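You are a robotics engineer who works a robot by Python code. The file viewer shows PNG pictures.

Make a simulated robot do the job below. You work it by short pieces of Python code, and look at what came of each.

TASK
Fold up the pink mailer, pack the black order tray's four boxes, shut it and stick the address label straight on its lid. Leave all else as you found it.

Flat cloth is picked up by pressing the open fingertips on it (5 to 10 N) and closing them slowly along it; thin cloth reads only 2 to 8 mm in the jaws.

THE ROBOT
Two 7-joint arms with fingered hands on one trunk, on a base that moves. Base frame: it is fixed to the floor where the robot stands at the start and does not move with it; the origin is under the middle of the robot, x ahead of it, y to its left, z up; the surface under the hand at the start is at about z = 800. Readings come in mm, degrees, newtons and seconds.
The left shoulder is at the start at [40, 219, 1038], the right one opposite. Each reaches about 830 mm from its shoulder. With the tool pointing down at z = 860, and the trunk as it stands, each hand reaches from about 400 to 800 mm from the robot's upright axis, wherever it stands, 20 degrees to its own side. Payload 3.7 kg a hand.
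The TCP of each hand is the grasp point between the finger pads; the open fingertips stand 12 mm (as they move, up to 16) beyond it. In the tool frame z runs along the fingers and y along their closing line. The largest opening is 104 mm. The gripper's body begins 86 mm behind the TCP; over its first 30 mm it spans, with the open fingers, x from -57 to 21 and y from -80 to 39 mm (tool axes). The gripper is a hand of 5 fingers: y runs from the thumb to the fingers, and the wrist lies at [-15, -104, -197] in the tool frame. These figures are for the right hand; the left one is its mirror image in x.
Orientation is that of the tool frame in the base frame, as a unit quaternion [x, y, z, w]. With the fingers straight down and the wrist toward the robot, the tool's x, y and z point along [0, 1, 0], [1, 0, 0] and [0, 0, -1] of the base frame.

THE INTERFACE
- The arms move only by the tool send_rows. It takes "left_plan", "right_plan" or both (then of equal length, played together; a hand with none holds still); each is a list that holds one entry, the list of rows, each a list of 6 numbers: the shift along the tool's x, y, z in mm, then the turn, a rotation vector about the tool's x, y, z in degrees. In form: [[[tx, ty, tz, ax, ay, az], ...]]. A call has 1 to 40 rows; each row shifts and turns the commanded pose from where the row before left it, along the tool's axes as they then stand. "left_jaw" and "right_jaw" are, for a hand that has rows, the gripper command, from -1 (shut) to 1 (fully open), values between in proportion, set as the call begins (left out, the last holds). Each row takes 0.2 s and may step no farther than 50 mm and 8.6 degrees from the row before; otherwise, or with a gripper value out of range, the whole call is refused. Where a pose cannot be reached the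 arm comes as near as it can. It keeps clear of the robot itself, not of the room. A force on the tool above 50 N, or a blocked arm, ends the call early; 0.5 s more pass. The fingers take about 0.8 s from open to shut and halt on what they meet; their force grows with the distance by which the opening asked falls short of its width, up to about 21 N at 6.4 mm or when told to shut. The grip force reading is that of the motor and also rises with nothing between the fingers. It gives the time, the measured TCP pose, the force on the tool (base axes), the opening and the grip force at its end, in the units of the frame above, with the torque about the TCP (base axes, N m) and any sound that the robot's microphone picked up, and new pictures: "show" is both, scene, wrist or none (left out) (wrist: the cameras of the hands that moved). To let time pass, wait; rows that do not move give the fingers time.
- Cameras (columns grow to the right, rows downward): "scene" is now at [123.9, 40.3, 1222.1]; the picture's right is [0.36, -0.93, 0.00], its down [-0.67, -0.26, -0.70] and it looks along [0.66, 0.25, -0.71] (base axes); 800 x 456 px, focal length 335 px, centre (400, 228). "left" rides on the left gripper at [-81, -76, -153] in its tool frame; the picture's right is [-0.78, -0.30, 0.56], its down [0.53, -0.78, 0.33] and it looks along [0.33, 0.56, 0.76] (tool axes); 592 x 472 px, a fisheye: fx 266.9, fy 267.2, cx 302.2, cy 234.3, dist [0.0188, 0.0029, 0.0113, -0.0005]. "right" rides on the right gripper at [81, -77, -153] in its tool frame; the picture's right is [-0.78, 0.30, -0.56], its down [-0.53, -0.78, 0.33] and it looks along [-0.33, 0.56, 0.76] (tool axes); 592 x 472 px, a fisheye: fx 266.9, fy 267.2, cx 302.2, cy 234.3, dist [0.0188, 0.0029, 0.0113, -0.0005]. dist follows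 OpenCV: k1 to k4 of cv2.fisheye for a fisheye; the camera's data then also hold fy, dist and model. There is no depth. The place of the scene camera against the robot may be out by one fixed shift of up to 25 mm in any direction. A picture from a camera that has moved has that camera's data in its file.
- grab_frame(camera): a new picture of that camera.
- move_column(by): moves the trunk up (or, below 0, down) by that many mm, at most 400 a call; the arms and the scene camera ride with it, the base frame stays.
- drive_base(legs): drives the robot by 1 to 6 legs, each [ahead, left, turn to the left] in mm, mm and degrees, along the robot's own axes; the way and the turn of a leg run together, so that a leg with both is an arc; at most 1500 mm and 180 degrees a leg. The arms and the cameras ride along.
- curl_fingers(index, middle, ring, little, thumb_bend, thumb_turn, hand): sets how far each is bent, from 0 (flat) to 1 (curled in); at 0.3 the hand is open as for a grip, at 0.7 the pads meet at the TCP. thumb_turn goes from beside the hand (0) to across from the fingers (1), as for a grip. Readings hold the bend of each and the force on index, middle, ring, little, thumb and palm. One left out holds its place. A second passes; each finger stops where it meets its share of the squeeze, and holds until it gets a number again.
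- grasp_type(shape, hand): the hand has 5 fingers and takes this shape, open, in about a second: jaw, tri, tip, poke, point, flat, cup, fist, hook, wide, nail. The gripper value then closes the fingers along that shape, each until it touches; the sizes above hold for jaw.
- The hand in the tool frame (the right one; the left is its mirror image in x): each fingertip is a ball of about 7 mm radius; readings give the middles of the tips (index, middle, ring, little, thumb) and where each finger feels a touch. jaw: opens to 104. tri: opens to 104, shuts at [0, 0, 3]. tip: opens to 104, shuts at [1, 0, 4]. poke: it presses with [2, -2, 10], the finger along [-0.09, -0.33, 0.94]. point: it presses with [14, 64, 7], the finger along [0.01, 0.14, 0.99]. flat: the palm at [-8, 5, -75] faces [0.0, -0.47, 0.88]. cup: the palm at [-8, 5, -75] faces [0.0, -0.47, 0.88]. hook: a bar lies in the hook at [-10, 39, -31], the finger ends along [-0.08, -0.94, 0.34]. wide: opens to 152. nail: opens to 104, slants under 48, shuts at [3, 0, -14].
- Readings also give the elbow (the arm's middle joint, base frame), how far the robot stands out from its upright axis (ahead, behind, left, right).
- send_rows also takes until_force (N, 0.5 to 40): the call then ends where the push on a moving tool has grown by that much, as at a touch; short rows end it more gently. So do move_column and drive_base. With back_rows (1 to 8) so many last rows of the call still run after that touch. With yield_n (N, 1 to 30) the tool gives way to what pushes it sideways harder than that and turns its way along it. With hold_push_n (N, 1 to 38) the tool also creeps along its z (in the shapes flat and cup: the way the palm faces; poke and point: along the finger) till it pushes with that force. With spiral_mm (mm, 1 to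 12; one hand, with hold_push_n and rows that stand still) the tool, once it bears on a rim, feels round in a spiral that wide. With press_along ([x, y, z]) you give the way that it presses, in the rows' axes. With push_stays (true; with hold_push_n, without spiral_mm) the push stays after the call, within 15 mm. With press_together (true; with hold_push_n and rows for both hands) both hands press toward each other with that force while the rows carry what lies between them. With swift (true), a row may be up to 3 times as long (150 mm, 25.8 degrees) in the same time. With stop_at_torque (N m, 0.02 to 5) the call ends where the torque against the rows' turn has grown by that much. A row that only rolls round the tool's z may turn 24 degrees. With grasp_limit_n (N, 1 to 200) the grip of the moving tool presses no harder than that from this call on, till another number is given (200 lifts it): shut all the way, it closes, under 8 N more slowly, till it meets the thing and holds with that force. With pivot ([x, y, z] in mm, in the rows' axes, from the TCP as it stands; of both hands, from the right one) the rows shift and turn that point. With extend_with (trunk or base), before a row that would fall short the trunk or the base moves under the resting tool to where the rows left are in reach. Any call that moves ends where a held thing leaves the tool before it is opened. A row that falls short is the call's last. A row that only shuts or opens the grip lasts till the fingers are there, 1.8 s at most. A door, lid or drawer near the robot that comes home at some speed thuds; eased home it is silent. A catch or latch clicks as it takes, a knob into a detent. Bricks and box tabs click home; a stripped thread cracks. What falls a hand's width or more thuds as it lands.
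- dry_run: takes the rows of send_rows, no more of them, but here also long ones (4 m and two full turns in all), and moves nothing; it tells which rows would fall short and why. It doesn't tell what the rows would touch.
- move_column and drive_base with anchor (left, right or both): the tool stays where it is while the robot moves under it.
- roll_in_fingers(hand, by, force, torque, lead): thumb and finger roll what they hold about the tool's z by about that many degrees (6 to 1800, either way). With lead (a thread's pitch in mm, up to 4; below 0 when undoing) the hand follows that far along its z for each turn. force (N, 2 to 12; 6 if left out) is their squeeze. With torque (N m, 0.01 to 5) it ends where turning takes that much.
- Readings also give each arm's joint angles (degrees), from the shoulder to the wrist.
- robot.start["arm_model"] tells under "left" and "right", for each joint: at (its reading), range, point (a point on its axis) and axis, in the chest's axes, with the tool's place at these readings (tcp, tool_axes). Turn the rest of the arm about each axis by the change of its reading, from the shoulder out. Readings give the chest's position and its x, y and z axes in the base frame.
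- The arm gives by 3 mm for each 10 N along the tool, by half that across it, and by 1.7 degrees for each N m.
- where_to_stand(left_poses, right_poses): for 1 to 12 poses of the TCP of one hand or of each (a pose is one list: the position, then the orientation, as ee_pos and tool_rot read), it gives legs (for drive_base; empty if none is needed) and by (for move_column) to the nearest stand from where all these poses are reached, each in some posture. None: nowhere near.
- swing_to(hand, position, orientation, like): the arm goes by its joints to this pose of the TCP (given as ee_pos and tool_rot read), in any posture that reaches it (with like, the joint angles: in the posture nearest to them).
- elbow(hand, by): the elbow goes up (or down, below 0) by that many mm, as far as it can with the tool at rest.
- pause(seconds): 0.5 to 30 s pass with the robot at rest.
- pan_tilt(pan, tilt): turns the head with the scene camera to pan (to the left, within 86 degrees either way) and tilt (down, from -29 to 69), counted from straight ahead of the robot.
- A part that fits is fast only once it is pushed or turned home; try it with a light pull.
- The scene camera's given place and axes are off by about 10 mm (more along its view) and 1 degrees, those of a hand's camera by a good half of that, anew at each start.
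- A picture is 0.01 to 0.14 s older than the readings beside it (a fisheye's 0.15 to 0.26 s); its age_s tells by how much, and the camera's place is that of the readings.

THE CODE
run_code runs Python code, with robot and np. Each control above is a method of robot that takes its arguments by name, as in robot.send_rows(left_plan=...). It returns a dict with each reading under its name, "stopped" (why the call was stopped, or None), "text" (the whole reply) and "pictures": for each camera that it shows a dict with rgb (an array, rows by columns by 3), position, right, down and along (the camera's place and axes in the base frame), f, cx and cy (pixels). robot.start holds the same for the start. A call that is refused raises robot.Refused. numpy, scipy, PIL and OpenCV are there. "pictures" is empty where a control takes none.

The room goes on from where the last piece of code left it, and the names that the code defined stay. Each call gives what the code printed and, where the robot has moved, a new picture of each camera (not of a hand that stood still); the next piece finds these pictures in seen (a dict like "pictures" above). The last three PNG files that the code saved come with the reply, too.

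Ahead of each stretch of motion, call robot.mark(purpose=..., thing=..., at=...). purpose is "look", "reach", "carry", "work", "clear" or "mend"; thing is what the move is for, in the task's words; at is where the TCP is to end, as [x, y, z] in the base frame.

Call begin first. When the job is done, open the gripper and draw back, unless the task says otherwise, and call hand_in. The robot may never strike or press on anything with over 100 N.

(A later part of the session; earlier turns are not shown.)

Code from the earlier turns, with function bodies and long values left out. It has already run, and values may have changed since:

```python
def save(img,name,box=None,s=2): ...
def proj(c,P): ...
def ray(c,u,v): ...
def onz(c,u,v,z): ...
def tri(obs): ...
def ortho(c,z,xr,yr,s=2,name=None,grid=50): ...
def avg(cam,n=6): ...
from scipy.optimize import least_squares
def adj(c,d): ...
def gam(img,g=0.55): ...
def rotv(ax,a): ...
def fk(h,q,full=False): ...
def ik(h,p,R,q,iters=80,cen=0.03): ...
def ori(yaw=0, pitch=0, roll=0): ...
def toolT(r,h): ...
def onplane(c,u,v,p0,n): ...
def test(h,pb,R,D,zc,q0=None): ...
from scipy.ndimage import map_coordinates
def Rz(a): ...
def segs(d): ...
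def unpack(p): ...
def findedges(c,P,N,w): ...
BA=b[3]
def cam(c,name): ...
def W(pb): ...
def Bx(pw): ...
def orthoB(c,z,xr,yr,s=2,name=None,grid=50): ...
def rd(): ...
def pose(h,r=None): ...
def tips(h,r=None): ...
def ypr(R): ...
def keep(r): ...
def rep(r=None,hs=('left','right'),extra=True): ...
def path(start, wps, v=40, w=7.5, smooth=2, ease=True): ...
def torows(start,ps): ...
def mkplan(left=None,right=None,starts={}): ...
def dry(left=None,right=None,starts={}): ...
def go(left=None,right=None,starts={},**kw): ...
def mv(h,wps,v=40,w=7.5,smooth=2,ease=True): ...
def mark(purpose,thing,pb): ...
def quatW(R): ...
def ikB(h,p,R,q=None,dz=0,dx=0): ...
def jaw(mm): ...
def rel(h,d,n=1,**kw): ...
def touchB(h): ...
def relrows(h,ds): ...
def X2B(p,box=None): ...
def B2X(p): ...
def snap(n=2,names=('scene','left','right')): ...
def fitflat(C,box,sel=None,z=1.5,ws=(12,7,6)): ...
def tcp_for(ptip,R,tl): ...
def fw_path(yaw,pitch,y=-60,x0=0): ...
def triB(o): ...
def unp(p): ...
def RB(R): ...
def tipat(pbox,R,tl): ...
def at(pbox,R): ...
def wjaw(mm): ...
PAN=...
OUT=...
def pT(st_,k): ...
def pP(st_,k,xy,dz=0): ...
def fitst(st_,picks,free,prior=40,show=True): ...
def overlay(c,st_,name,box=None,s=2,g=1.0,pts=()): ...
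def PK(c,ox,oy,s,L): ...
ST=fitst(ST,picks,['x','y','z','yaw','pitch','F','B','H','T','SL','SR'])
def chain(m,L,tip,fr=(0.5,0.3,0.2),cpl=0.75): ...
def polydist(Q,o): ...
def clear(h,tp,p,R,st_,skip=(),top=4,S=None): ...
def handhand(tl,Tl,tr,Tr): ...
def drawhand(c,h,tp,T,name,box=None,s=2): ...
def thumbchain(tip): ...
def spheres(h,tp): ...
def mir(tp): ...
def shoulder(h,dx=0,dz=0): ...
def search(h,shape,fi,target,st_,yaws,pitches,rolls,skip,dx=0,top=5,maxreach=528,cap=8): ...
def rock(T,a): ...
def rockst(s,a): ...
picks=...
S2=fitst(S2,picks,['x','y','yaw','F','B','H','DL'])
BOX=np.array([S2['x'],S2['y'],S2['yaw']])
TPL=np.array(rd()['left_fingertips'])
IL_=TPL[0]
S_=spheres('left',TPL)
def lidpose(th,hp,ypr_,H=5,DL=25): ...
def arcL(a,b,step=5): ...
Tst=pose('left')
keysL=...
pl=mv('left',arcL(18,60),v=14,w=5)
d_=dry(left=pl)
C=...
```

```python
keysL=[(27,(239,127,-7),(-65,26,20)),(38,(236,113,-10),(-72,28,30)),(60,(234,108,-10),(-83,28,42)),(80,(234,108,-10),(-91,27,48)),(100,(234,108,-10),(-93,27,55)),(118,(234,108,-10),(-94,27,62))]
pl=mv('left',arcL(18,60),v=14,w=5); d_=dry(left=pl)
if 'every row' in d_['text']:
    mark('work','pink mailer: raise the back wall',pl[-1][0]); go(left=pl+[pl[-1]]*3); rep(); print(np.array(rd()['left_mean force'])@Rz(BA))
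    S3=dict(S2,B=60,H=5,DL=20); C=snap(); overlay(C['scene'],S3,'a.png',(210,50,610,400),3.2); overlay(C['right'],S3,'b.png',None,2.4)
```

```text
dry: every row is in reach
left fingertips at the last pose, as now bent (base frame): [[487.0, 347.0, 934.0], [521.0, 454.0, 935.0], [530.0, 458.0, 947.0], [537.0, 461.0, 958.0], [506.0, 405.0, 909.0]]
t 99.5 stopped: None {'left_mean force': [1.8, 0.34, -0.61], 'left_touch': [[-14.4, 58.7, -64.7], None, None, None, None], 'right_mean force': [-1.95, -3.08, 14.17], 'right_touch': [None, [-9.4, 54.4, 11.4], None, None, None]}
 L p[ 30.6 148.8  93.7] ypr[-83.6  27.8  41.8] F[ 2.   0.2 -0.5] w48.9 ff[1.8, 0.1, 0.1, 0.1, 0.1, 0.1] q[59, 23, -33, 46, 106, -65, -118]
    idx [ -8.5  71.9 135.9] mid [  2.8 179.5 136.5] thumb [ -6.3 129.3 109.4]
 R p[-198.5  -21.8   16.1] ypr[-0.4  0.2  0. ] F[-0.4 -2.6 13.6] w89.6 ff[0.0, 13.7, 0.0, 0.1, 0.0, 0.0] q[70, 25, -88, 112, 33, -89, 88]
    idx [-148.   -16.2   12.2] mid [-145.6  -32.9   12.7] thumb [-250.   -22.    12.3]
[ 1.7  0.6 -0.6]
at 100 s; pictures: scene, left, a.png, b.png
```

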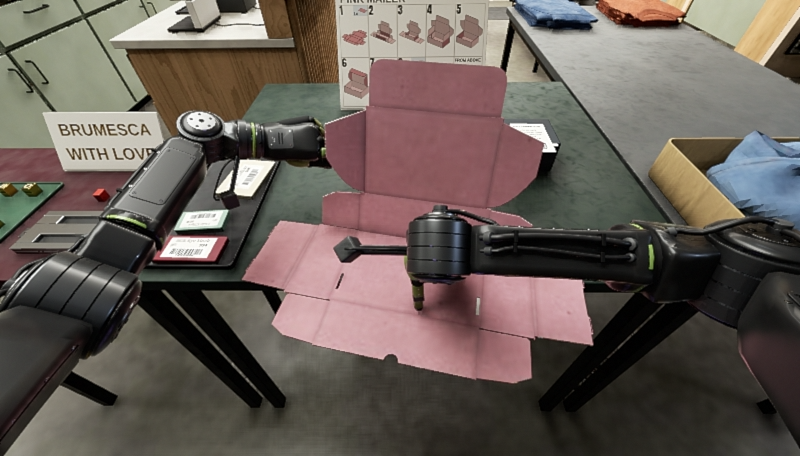

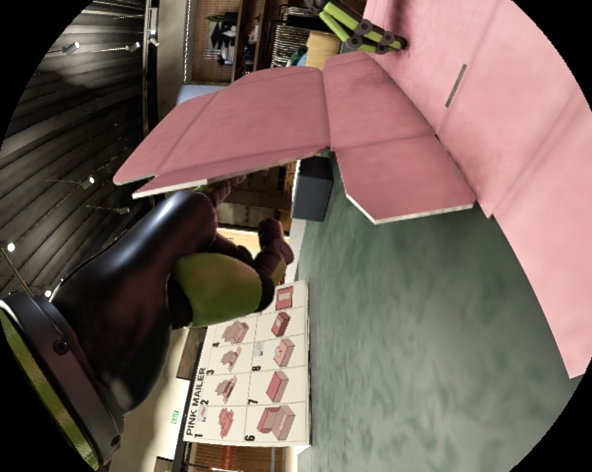

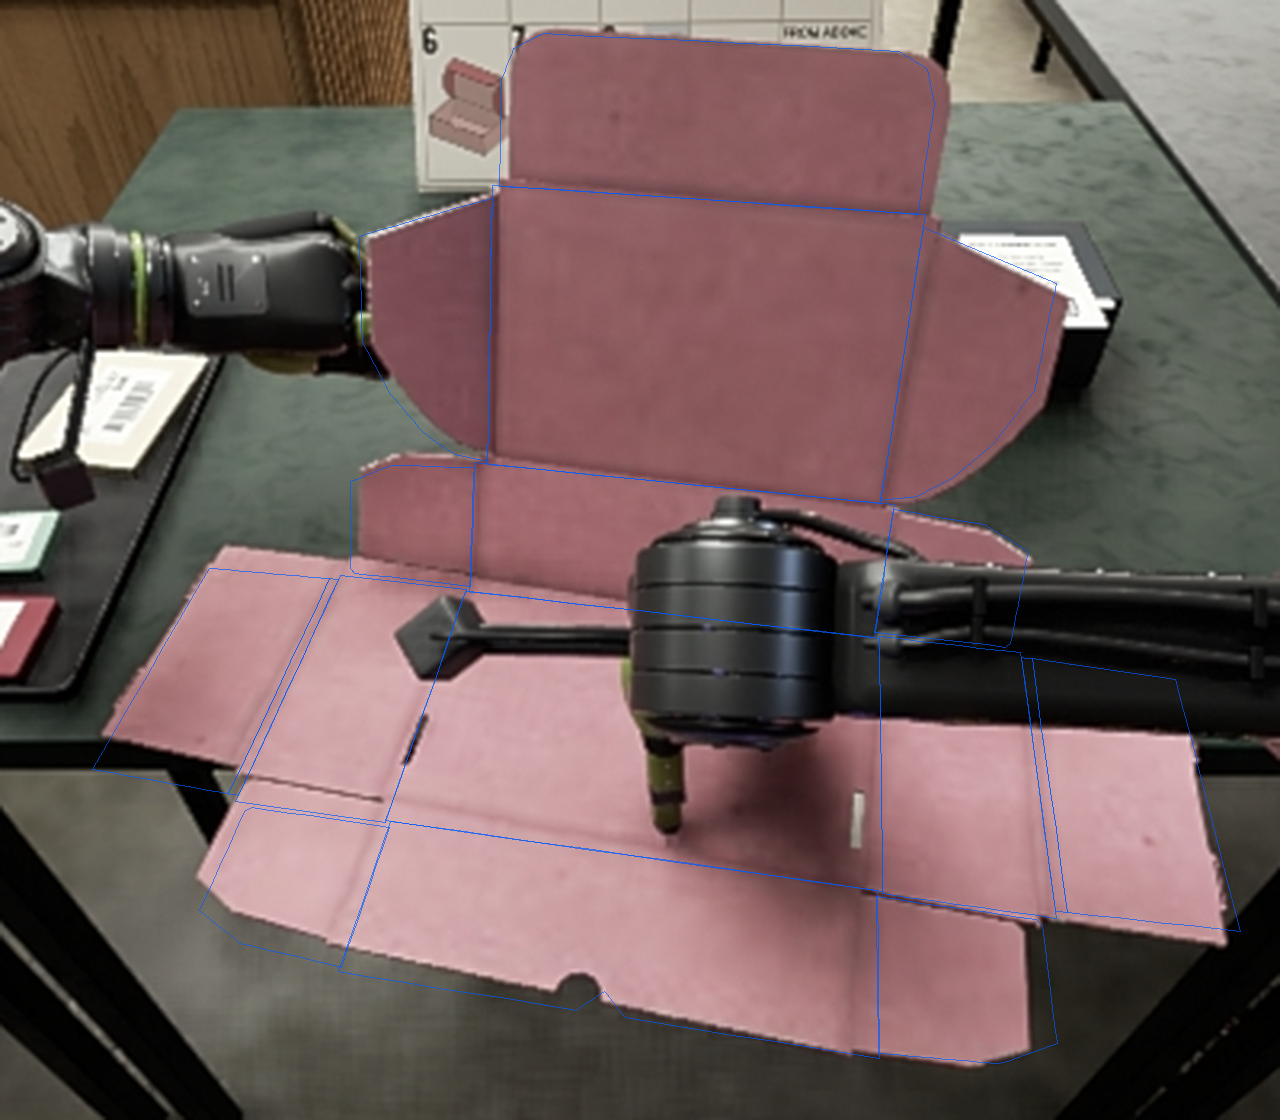

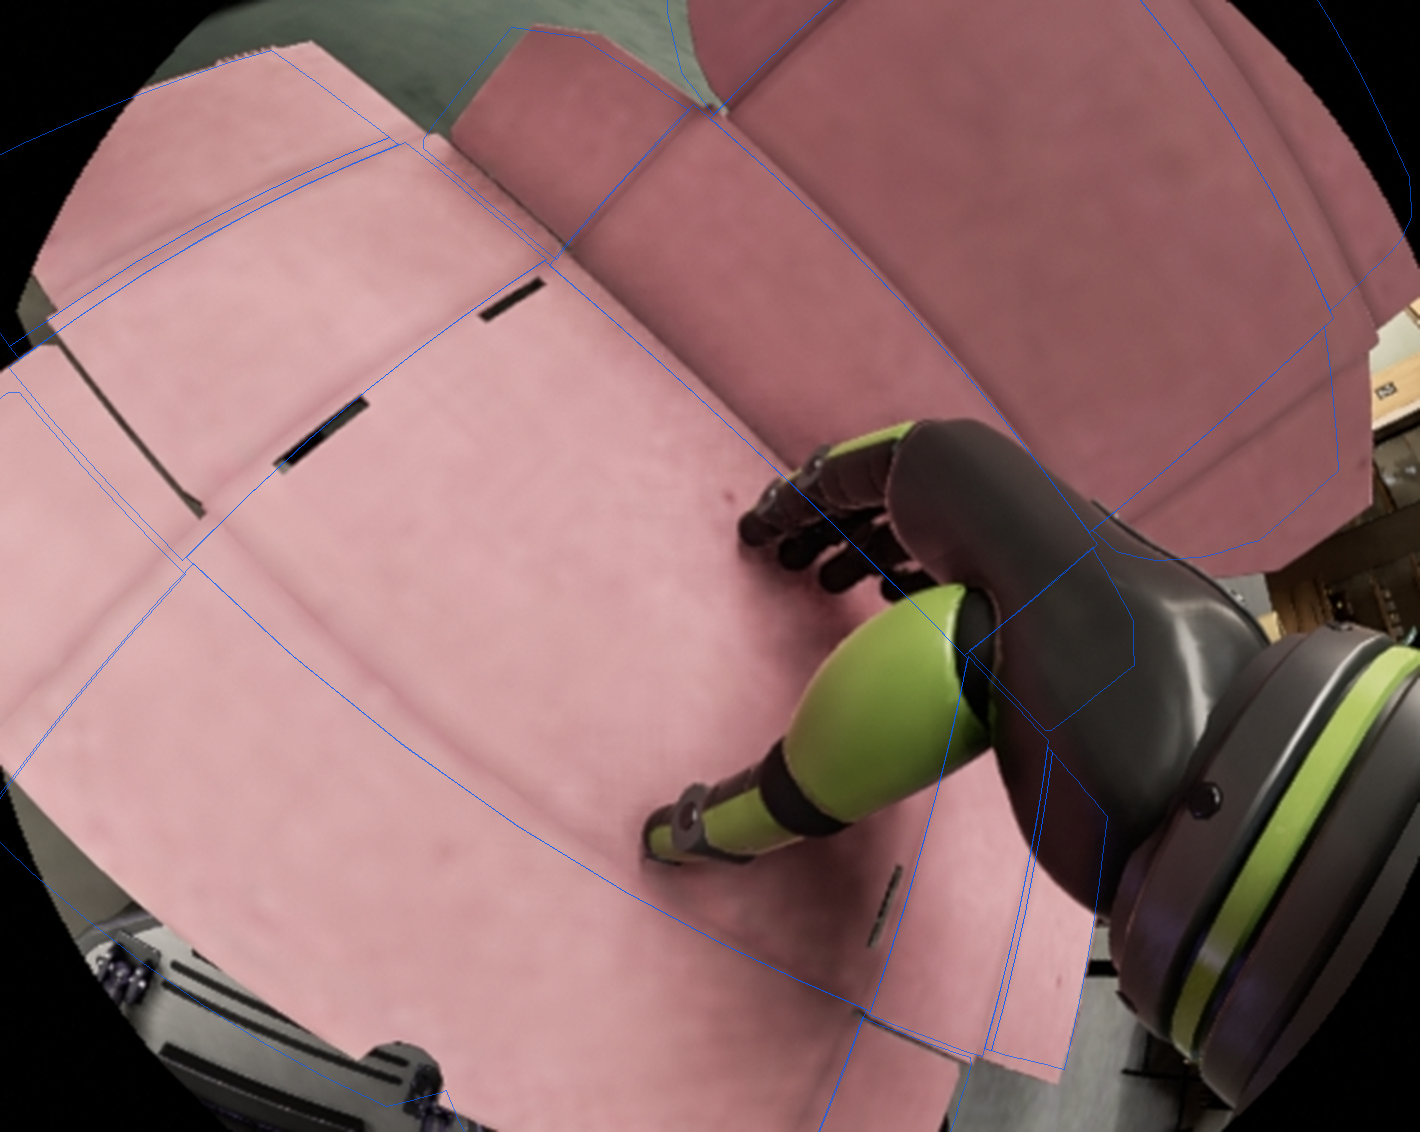

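```python
def boundary():
    B_=[]
    for k,o in OUT.items():
        if k=='base' or k[0]=='U': continue
        o=np.array(o,float); cen=o.mean(0); hinges=[PAN[k][1:]]+[v[1:] for v in PAN.values() if v[0]==k]
        for a,b in zip(o,np.roll(o,-1,0)):
            L=np.linalg.norm(b-a)
            if L<12: continue
            if any(all(abs((p_-h0)@np.array([ax[1],-ax[0]]))<1.2 for p_ in(a,b)) for h0,ax in[(np.array(x[0],float),x[1]) for x in hinges]): continue
            if k=='F' and max(abs(a[1]),abs(b[1]))<12: continue
            n=np.array([(b-a)[1],-(b-a)[0]])/L; n*=np.sign(n@(a-cen))
            for t in np.linspace(0,1,int(L/9)+2)[1:-1]: B_.append((k,a+(b-a)*t,n))
    return B_
BND=boundary()
def occluders(r=None):
    r=r or rd(); S=[]; C_=np.array(r['chest axes']).T; cp=np.array(r['chest position'])
    for h in('left','right'):
        s_,_=spheres(h,r[h+'_fingertips']); p_,R_=pose(h,r); S+=list(np.c_[s_[:,:3]@R_.T+p_,s_[:,3]+3])
        pts=Bx(fk(h,r[h+'_joint angles'],True)[2]@C_.T+cp)
        for t in np.linspace(0,1,12): S.append(np.r_[pts[5]*(1-t)+pts[3]*t,45+20*t]); S.append(np.r_[pts[3]*(1-t)+pts[1]*t,65])
    return np.array(S)
def pink(img):
    f=img.astype(float); R_,G_,B__=f[...,0],f[...,1],f[...,2]
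    return np.clip(((R_-G_)/(R_+G_+1)-0.01)/0.06,0,1)*np.clip((R_-62)/30,0,1)*np.clip(((B__-G_)/(R_+1)+0.09)/0.05,0,1)
def autofit(st_,C,free,ws=(9,6,4,3),skip=(),picks=(),prior=25,pw=2.0):
    OC=occluders(); PM={k:pink(c['rgb']) for k,c in C.items()}; x00=np.array([st_[k] for k in free],float); x=x00.copy()
    B_=[b for b in BND if b[0] not in skip]; ks=np.array([b[0] for b in B_]); XY=np.array([b[1] for b in B_]); NN=np.array([b[2] for b in B_])
    def pts(s,off=0):
        P=np.zeros((len(ks),3))
        for k in set(ks): m=ks==k; P[m]=pP(s,k,XY[m]+off*NN[m],-0.7)
        return P
    for w in ws:
        s=dict(st_); s.update(zip(free,x)); P=pts(s); Po=pts(s,1.0); E=[]
        Tn=np.zeros_like(P)
        for k in set(ks): m=ks==k; Tn[m]=pP(s,k,XY[m]+NN[m][:,::-1]*[1,-1],-0.7)
        for cn,c in C.items():
            cp=Bx(c['position']); d=P-cp; L=np.linalg.norm(d,axis=1); d/=L[:,None]; oc=OC[np.linalg.norm(OC[:,:3]-cp,axis=1)>OC[:,3]+6]
            tt=d@(oc[:,:3]-cp).T; hid=((np.sum((oc[:,:3]-cp)**2,1)-tt**2<oc[:,3]**2)&(tt>0)&(tt<L[:,None]+5)).any(1)
            for k,o in OUT.items():
                Rk,t=pT(s,k); a=(cp-t)@Rk; dd=d@Rk; lam=-a[2]/np.where(abs(dd[:,2])<1e-6,1e-6,dd[:,2]); hid|=(ks!=k)&(lam>0)&(abs(lam-L)>4)&(polydist(a[:2]+lam[:,None]*dd[:,:2],np.array(o,float))<1.5)
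            uv=proj(c,W(P)); tg=proj(c,W(Tn))-uv; tg/=np.linalg.norm(tg,axis=1)[:,None]+1e-9; nn=tg[:,::-1]*[1,-1]; sg=((proj(c,W(Po))-uv)*nn).sum(1); nn*=np.sign(sg)[:,None]
            H_,W_=PM[cn].shape; ok=~hid&(abs(sg)>0.12)&(uv[:,0]>w+2)&(uv[:,0]<W_-w-2)&(uv[:,1]>w+2)&(uv[:,1]<H_-w-2)&(d@Rz(BA).T@c['along']>0.45 if cn!='scene' else True)
            ts=np.linspace(-w,w,41); idx=[];tgt=[]
            for i in np.where(ok)[0]:
                q=uv[i]+ts[:,None]*nn[i]; pr=map_coordinates(PM[cn],[q[:,1]-.5,q[:,0]-.5],order=1)
                if pr[:4].mean()<0.7 or pr[-4:].mean()>0.3: continue
                g=map_coordinates(c['rgb'][...,0].astype(float),[q[:,1]-.5,q[:,0]-.5],order=1)
                j=int((pr>0.5).sum()); lo,hi=max(j-10,0),min(j+10,40); gr=abs(np.gradient(g))[lo:hi+1]
                t_=ts[lo+gr.argmax()] if abs(g[lo]-g[hi])>45 else ts[min(j,40)]
                idx.append(i); tgt.append(uv[i]+t_*nn[i])
            if idx: E.append((c,np.array(idx),np.array(tgt),nn[idx]))
        def f(x_):
            s=dict(st_); s.update(zip(free,x_)); P=pts(s); rr=[((proj(c,W(P[i]))-t)*n).sum(1) for c,i,t,n in E]
            rr+=[(proj(c,W(pP(s,k,xy)))-uv)*pw for c,k,xy,uv in picks]
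            return np.concatenate(rr+[(x_-x00)/prior])
        so=least_squares(f,x,loss='cauchy',f_scale=max(1.0,w/4)); x=so.x
    s=dict(st_); s.update(zip(free,map(float,x))); sd=np.sqrt(np.diag(np.linalg.pinv(so.jac.T@so.jac)))
    print({k:(round(s[k],1),round(float(e),1)) for k,e in zip(free,sd)},[len(e[1]) for e in E],'med',np.median(abs(so.fun)).round(2)); return s
def setst(s):
    global ST,BOX
    ST=dict(s); BOX=np.array([s['x'],s['y'],s['yaw']])
setst(autofit(dict(S3,x=-180,yaw=-10.5,DL=27),C,['x','y','yaw','B','H','T','DL','DR','F']))
overlay(C['scene'],ST,'a.png',(210,50,610,400),3.2); overlay(C['left'],ST,'b.png',None,2.4)
```

```text
{'x': (-179.9, 0.2), 'y': (-10.1, 0.3), 'yaw': (-11.4, 0.1), 'B': (68.1, 0.8), 'H': (2.4, 1.1), 'T': (-14.4, 1.3), 'DL': (43.8, 1.8), 'DR': (4.1, 1.0), 'F': (0.2, 0.4)} [180, 37, 62] med 0.37
at 100 s; pictures: a.png, b.png
```

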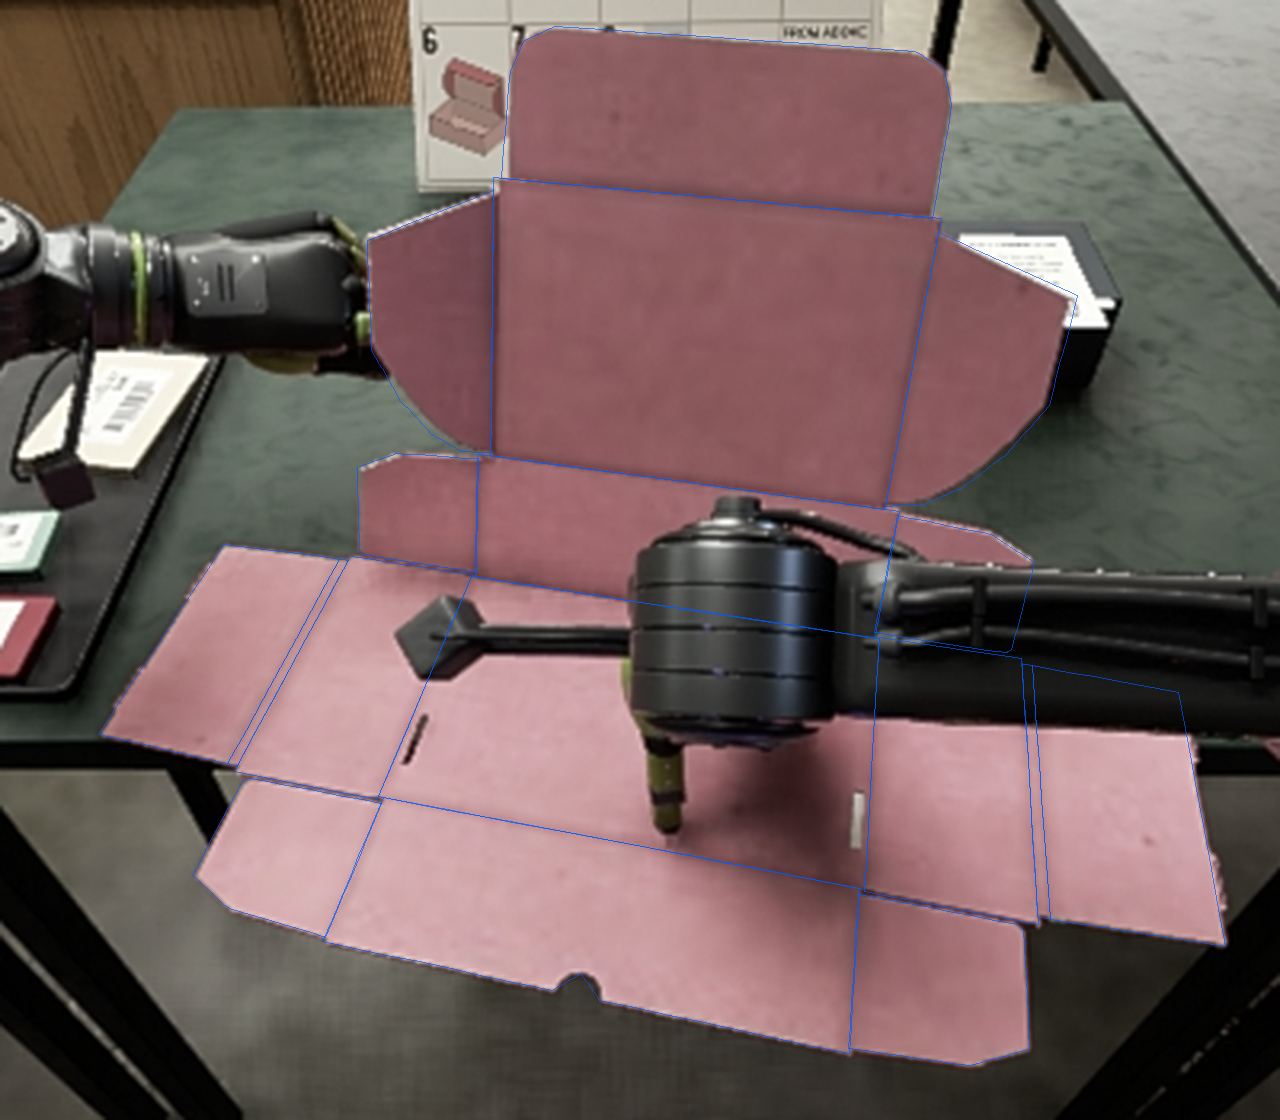

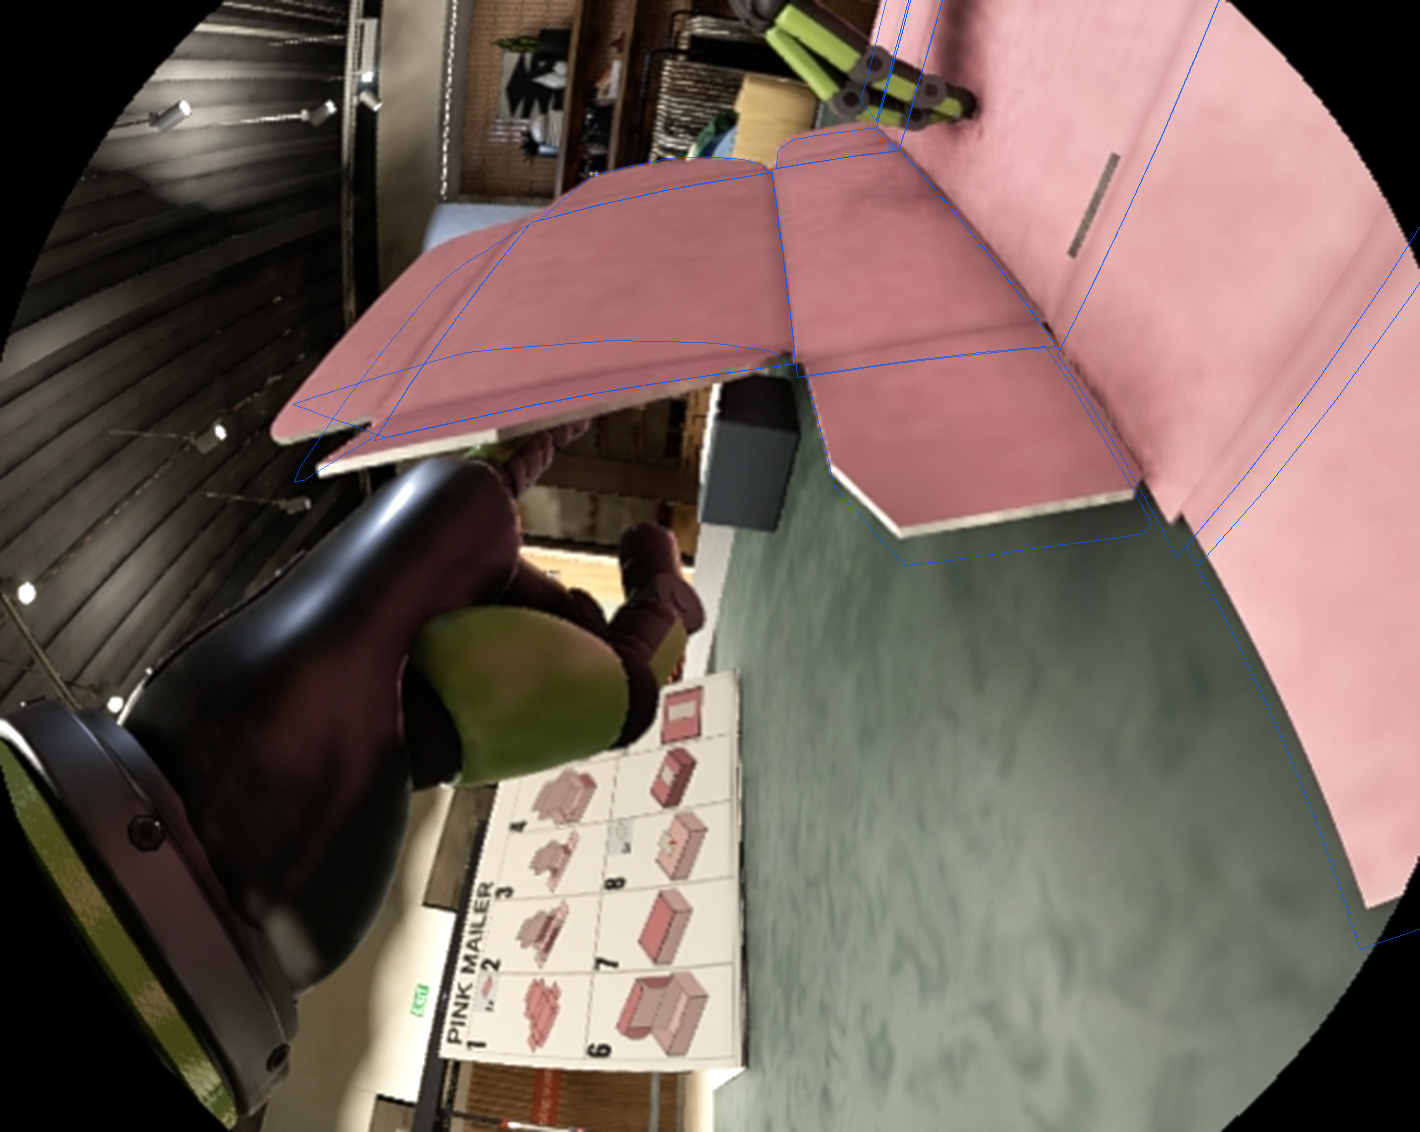

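```python
HIST=[]
setst(autofit(dict(ST,T=0,DR=0,DL=24,B=63,H=3),{k:C[k] for k in('scene','right')},['x','y','yaw','B','H'],skip=('DL',),ws=(6,4,3)))
HIST.append((C,rd(),dict(ST)))
TPL=np.array(rd()['left_fingertips']); IL_=TPL[0]; S_=spheres('left',TPL)
R_,t_=pT(ST,'H'); hp=(tips('left')[0]-t_)@R_; print('tip in lid frame',hp,B2X(tips('right')))
S2=dict(ST)
for th in(100,105,110,115):
    print(th,clear('right',rd()['right_fingertips'],*pose('right'),dict(S2,B=th,H=5),skip=[('base',['i3','m3','r3','t3']),('F',['t3']),('table',['i3','m3','r3','t3'])],top=2))
```

```text
{'x': (-180.1, 0.2), 'y': (-10.4, 0.3), 'yaw': (-11.5, 0.1), 'B': (68.0, 1.1), 'H': (-5.3, 1.5)} [158, 50] med 0.35
tip in lid frame [232.2 114.8  -9.6] [[ 32.6   0.7  12.2]
 [ 38.2 -15.1  12.7]
 [ 40.1 -32.   16.2]
 [ 42.3 -46.1  32.4]
 [-66.2 -25.2  12.3]]
100 [(15.0, 'B', 'm1'), (19.6, 'base', 'i2')]
105 [(9.5, 'B', 'm1'), (14.5, 'H', 'm1')]
110 [(3.8, 'B', 'm1'), (6.9, 'H', 'palm')]
115 [(-3.2, 'H', 'palm'), (-2.0, 'B', 'm1')]
at 100 s; pictures: none, as the robot has not moved
```

```python
def L2(th):
    y=np.interp(th,[63,85,110],[-84,-95,-99]); ro=np.interp(th,[63,85,110],[42,50,60]); return lidpose(th,(233,113,-10),(y,27.5,ro),H=3)[0]
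pl=mv('left',[L2(t) for t in np.arange(68,109.1,4.1)],v=14,w=5); d_=dry(left=pl)
if 'every row' in d_['text']:
    mark('work','pink mailer: raise the back wall',pl[-1][0]); go(left=pl+[pl[-1]]*3); rep(); print(np.array(rd()['left_mean force'])@Rz(BA))
    C=snap(); setst(autofit(dict(ST,B=109,H=3,DL=22),{k:C[k] for k in('scene','right')},['x','y','yaw','B','H'],skip=('DL',),ws=(14,9,6,4)))
    HIST.append((C,rd(),dict(ST)))
    overlay(C['scene'],ST,'a.png',(200,20,620,400),3); overlay(C['left'],ST,'b.png',None,2.4)
```

```text
dry: every row is in reach
left fingertips at the last pose, as now bent (base frame): [[385.0, 385.0, 948.0], [436.0, 481.0, 955.0], [443.0, 483.0, 969.0], [446.0, 486.0, 982.0], [417.0, 436.0, 925.0]]
t 102.2 stopped: None {'left_mean force': [1.36, -0.04, 0.68], 'left_touch': [[-20.4, 96.8, -27.3], None, None, None, None], 'right_mean force': [0.39, -3.03, 14.94], 'right_touch': [None, [-8.4, 52.9, 11.2], None, None, None]}
 L p[-54.1 156.7 122.6] ypr[-98.9  27.6  59.9] F[ 1.8 -0.4  1.2] w47.4 ff[1.5, 0.0, 0.1, 0.0, 0.0, 0.0] q[46, 33, -26, 70, 114, -71, -132]
    idx [-125.1   94.3  140.3] mid [-84.9 195.3 155.9] thumb [-97.6 147.9 125.4]
 R p[-197.3  -21.    15.8] ypr[-0.5  0.4 -0.1] F[ 1.6 -2.8 14.9] w89.6 ff[0.1, 15.0, 0.1, 0.0, 0.1, 0.0] q[70, 25, -88, 112, 33, -89, 88]
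    idx [-146.8  -15.5   12.1] mid [-145.3  -33.    12.8] thumb [-248.8  -21.1   11.8]
[1.4 0.1 0.7]
{'x': (-180.1, 0.2), 'y': (-10.0, 0.4), 'yaw': (-11.5, 0.1), 'B': (108.1, 0.9), 'H': (3.0, 25.0)} [102, 43] med 0.38
at 102 s; pictures: scene, left, a.png, b.png
```

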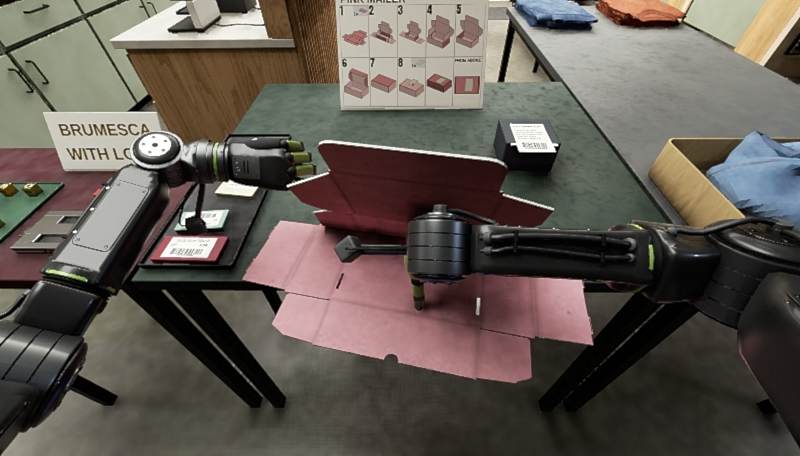

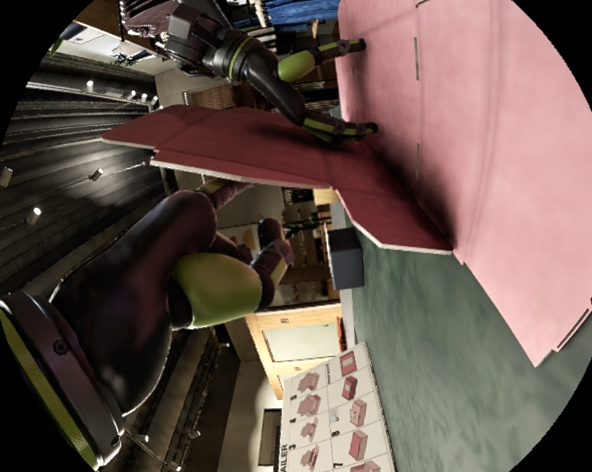

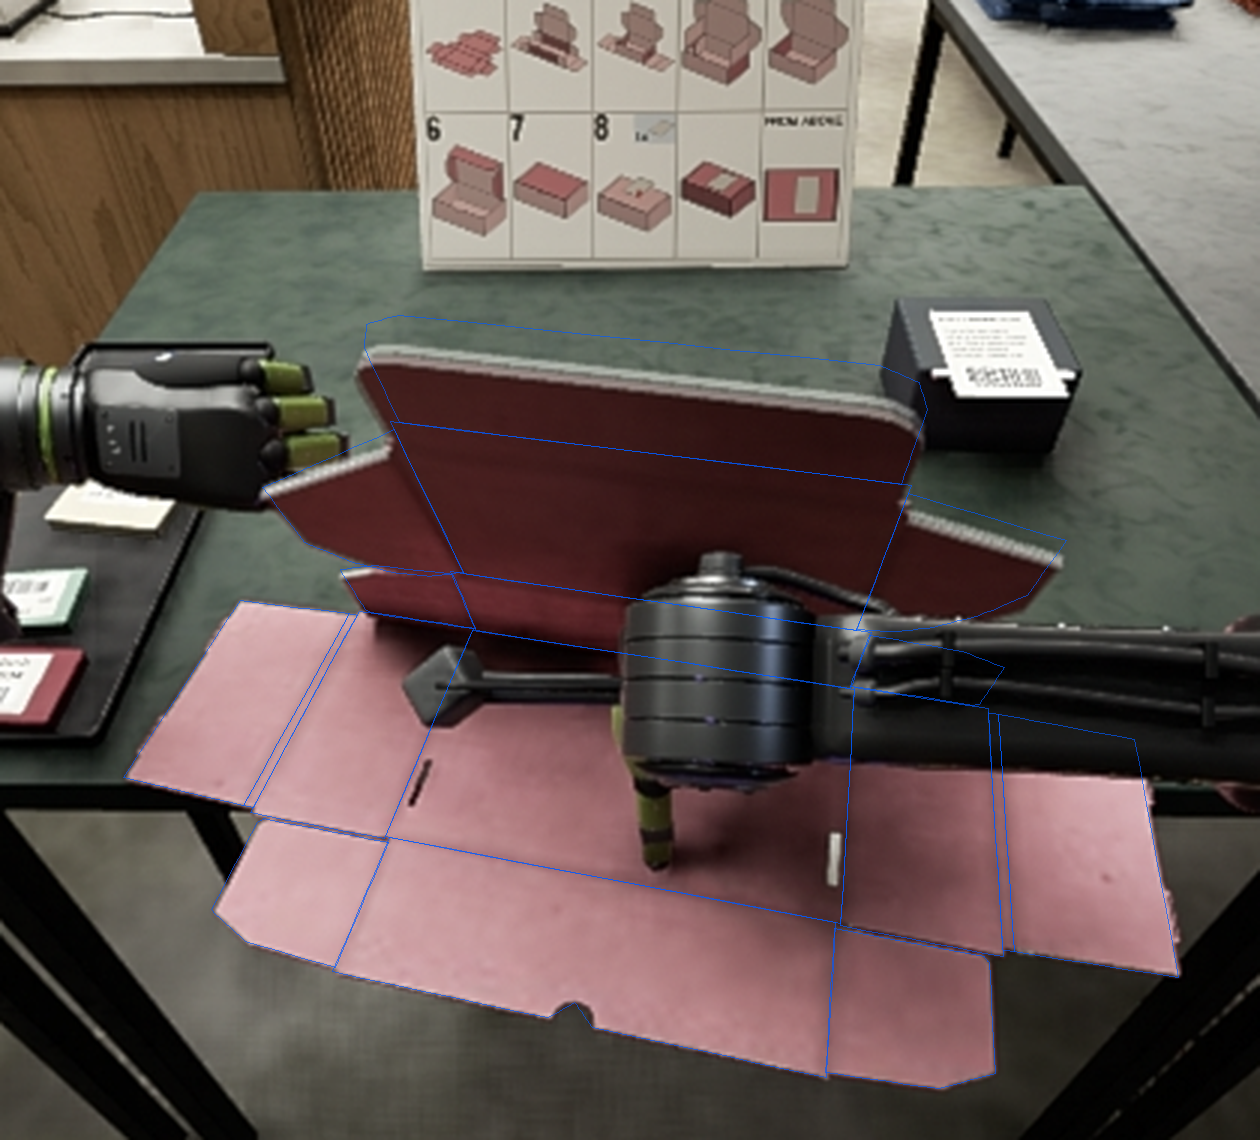

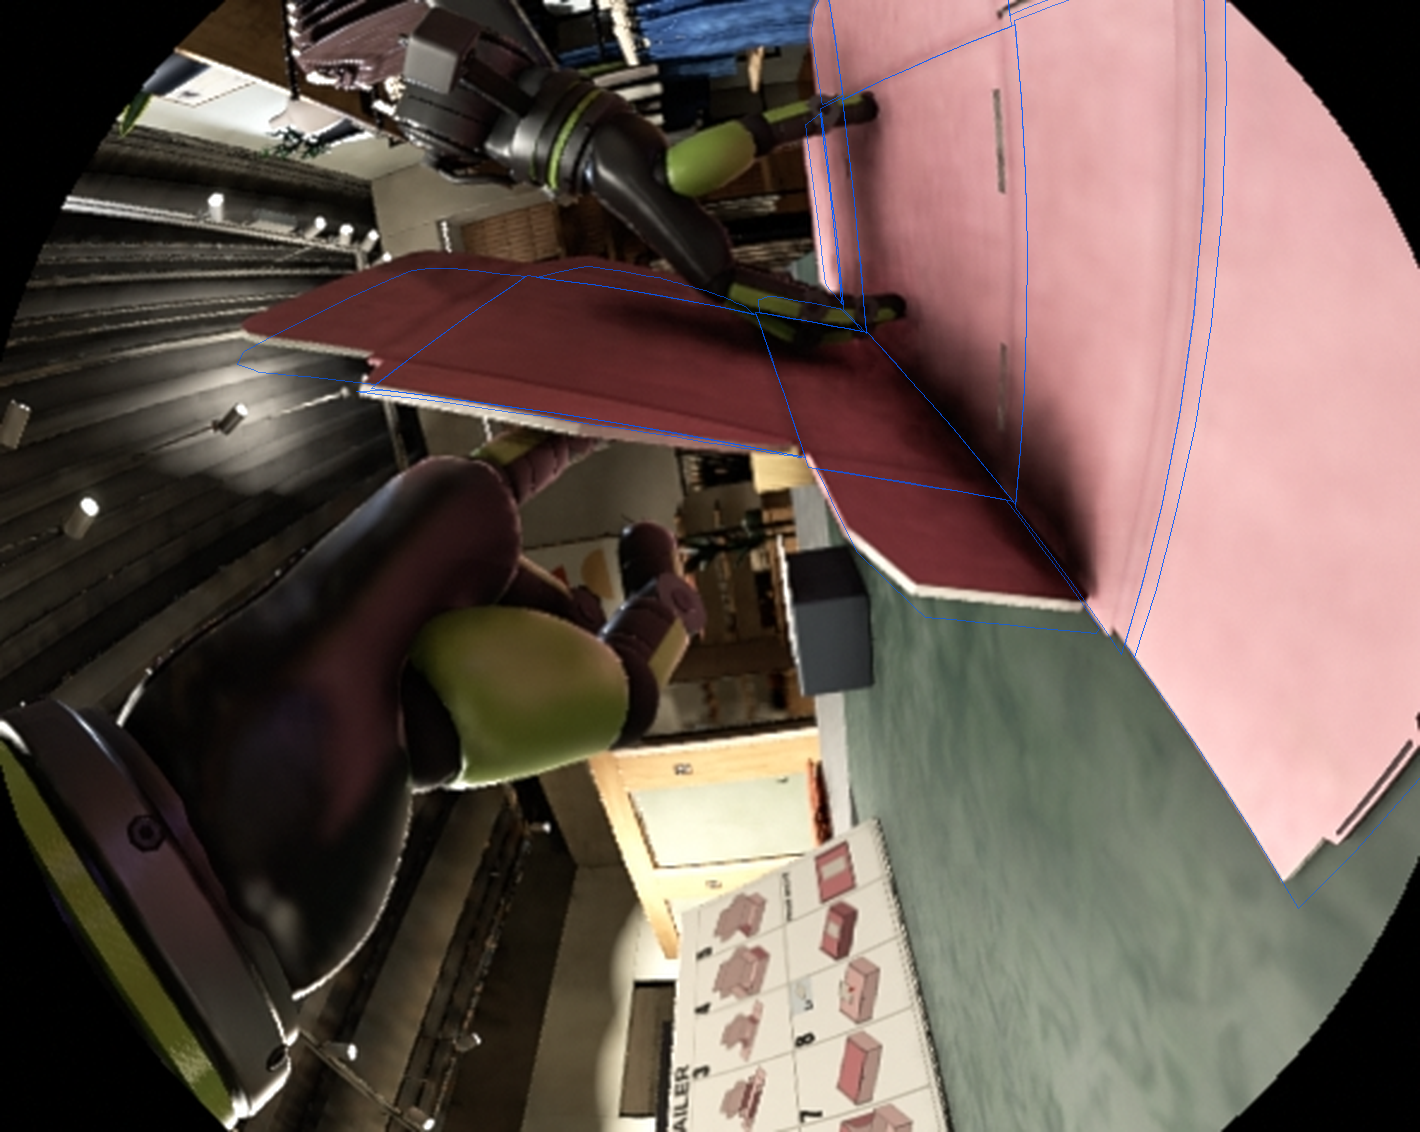

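```python
pl=mv('left',[L2(t) for t in np.arange(104,75,-4)],v=20,w=6)
mark('clear','pink mailer: let the back wall settle',pl[-1][0]); go(left=pl+[pl[-1]]*2); rep(hs=['left'])
C=snap(); s=autofit(dict(ST,B=90,H=0,DL=15),{k:C[k] for k in('scene','right')},['x','y','yaw','B','H'],skip=('DL',),ws=(16,10,6,4))
overlay(C['scene'],s,'a.png',(200,20,620,400),3); overlay(C['left'],s,'b.png',None,2.4); overlay(C['right'],s,'c.png',None,2.4)
```

```text
t 104.3 stopped: None {'left_mean force': [0.59, -0.42, -0.42], 'left_touch': [[-14.6, 70.4, -59.1], None, None, None, None], 'right_mean force': [1.64, -2.94, 14.66], 'right_touch': [None, [-9.0, 53.0, 11.9], None, None, None]}
 L p[ 16.8 146.4 112.3] ypr[-90.8  27.5  46.5] F[ 0.9  0.7 -0.5] w55.1 ff[0.9, 0.0, 0.1, 0.0, 0.1, 0.0] q[59, 24, -32, 48, 108, -71, -124]
    idx [-44.8  71.5 155.2] mid [-10.5 180.1 153.2] thumb [-23.3 131.5 124.7]
{'x': (-179.7, 0.2), 'y': (-10.0, 0.3), 'yaw': (-11.3, 0.1), 'B': (78.5, 0.8), 'H': (5.7, 1.0)} [159, 48] med 0.29
at 104 s; pictures: scene, left, a.png, b.png, c.png
```

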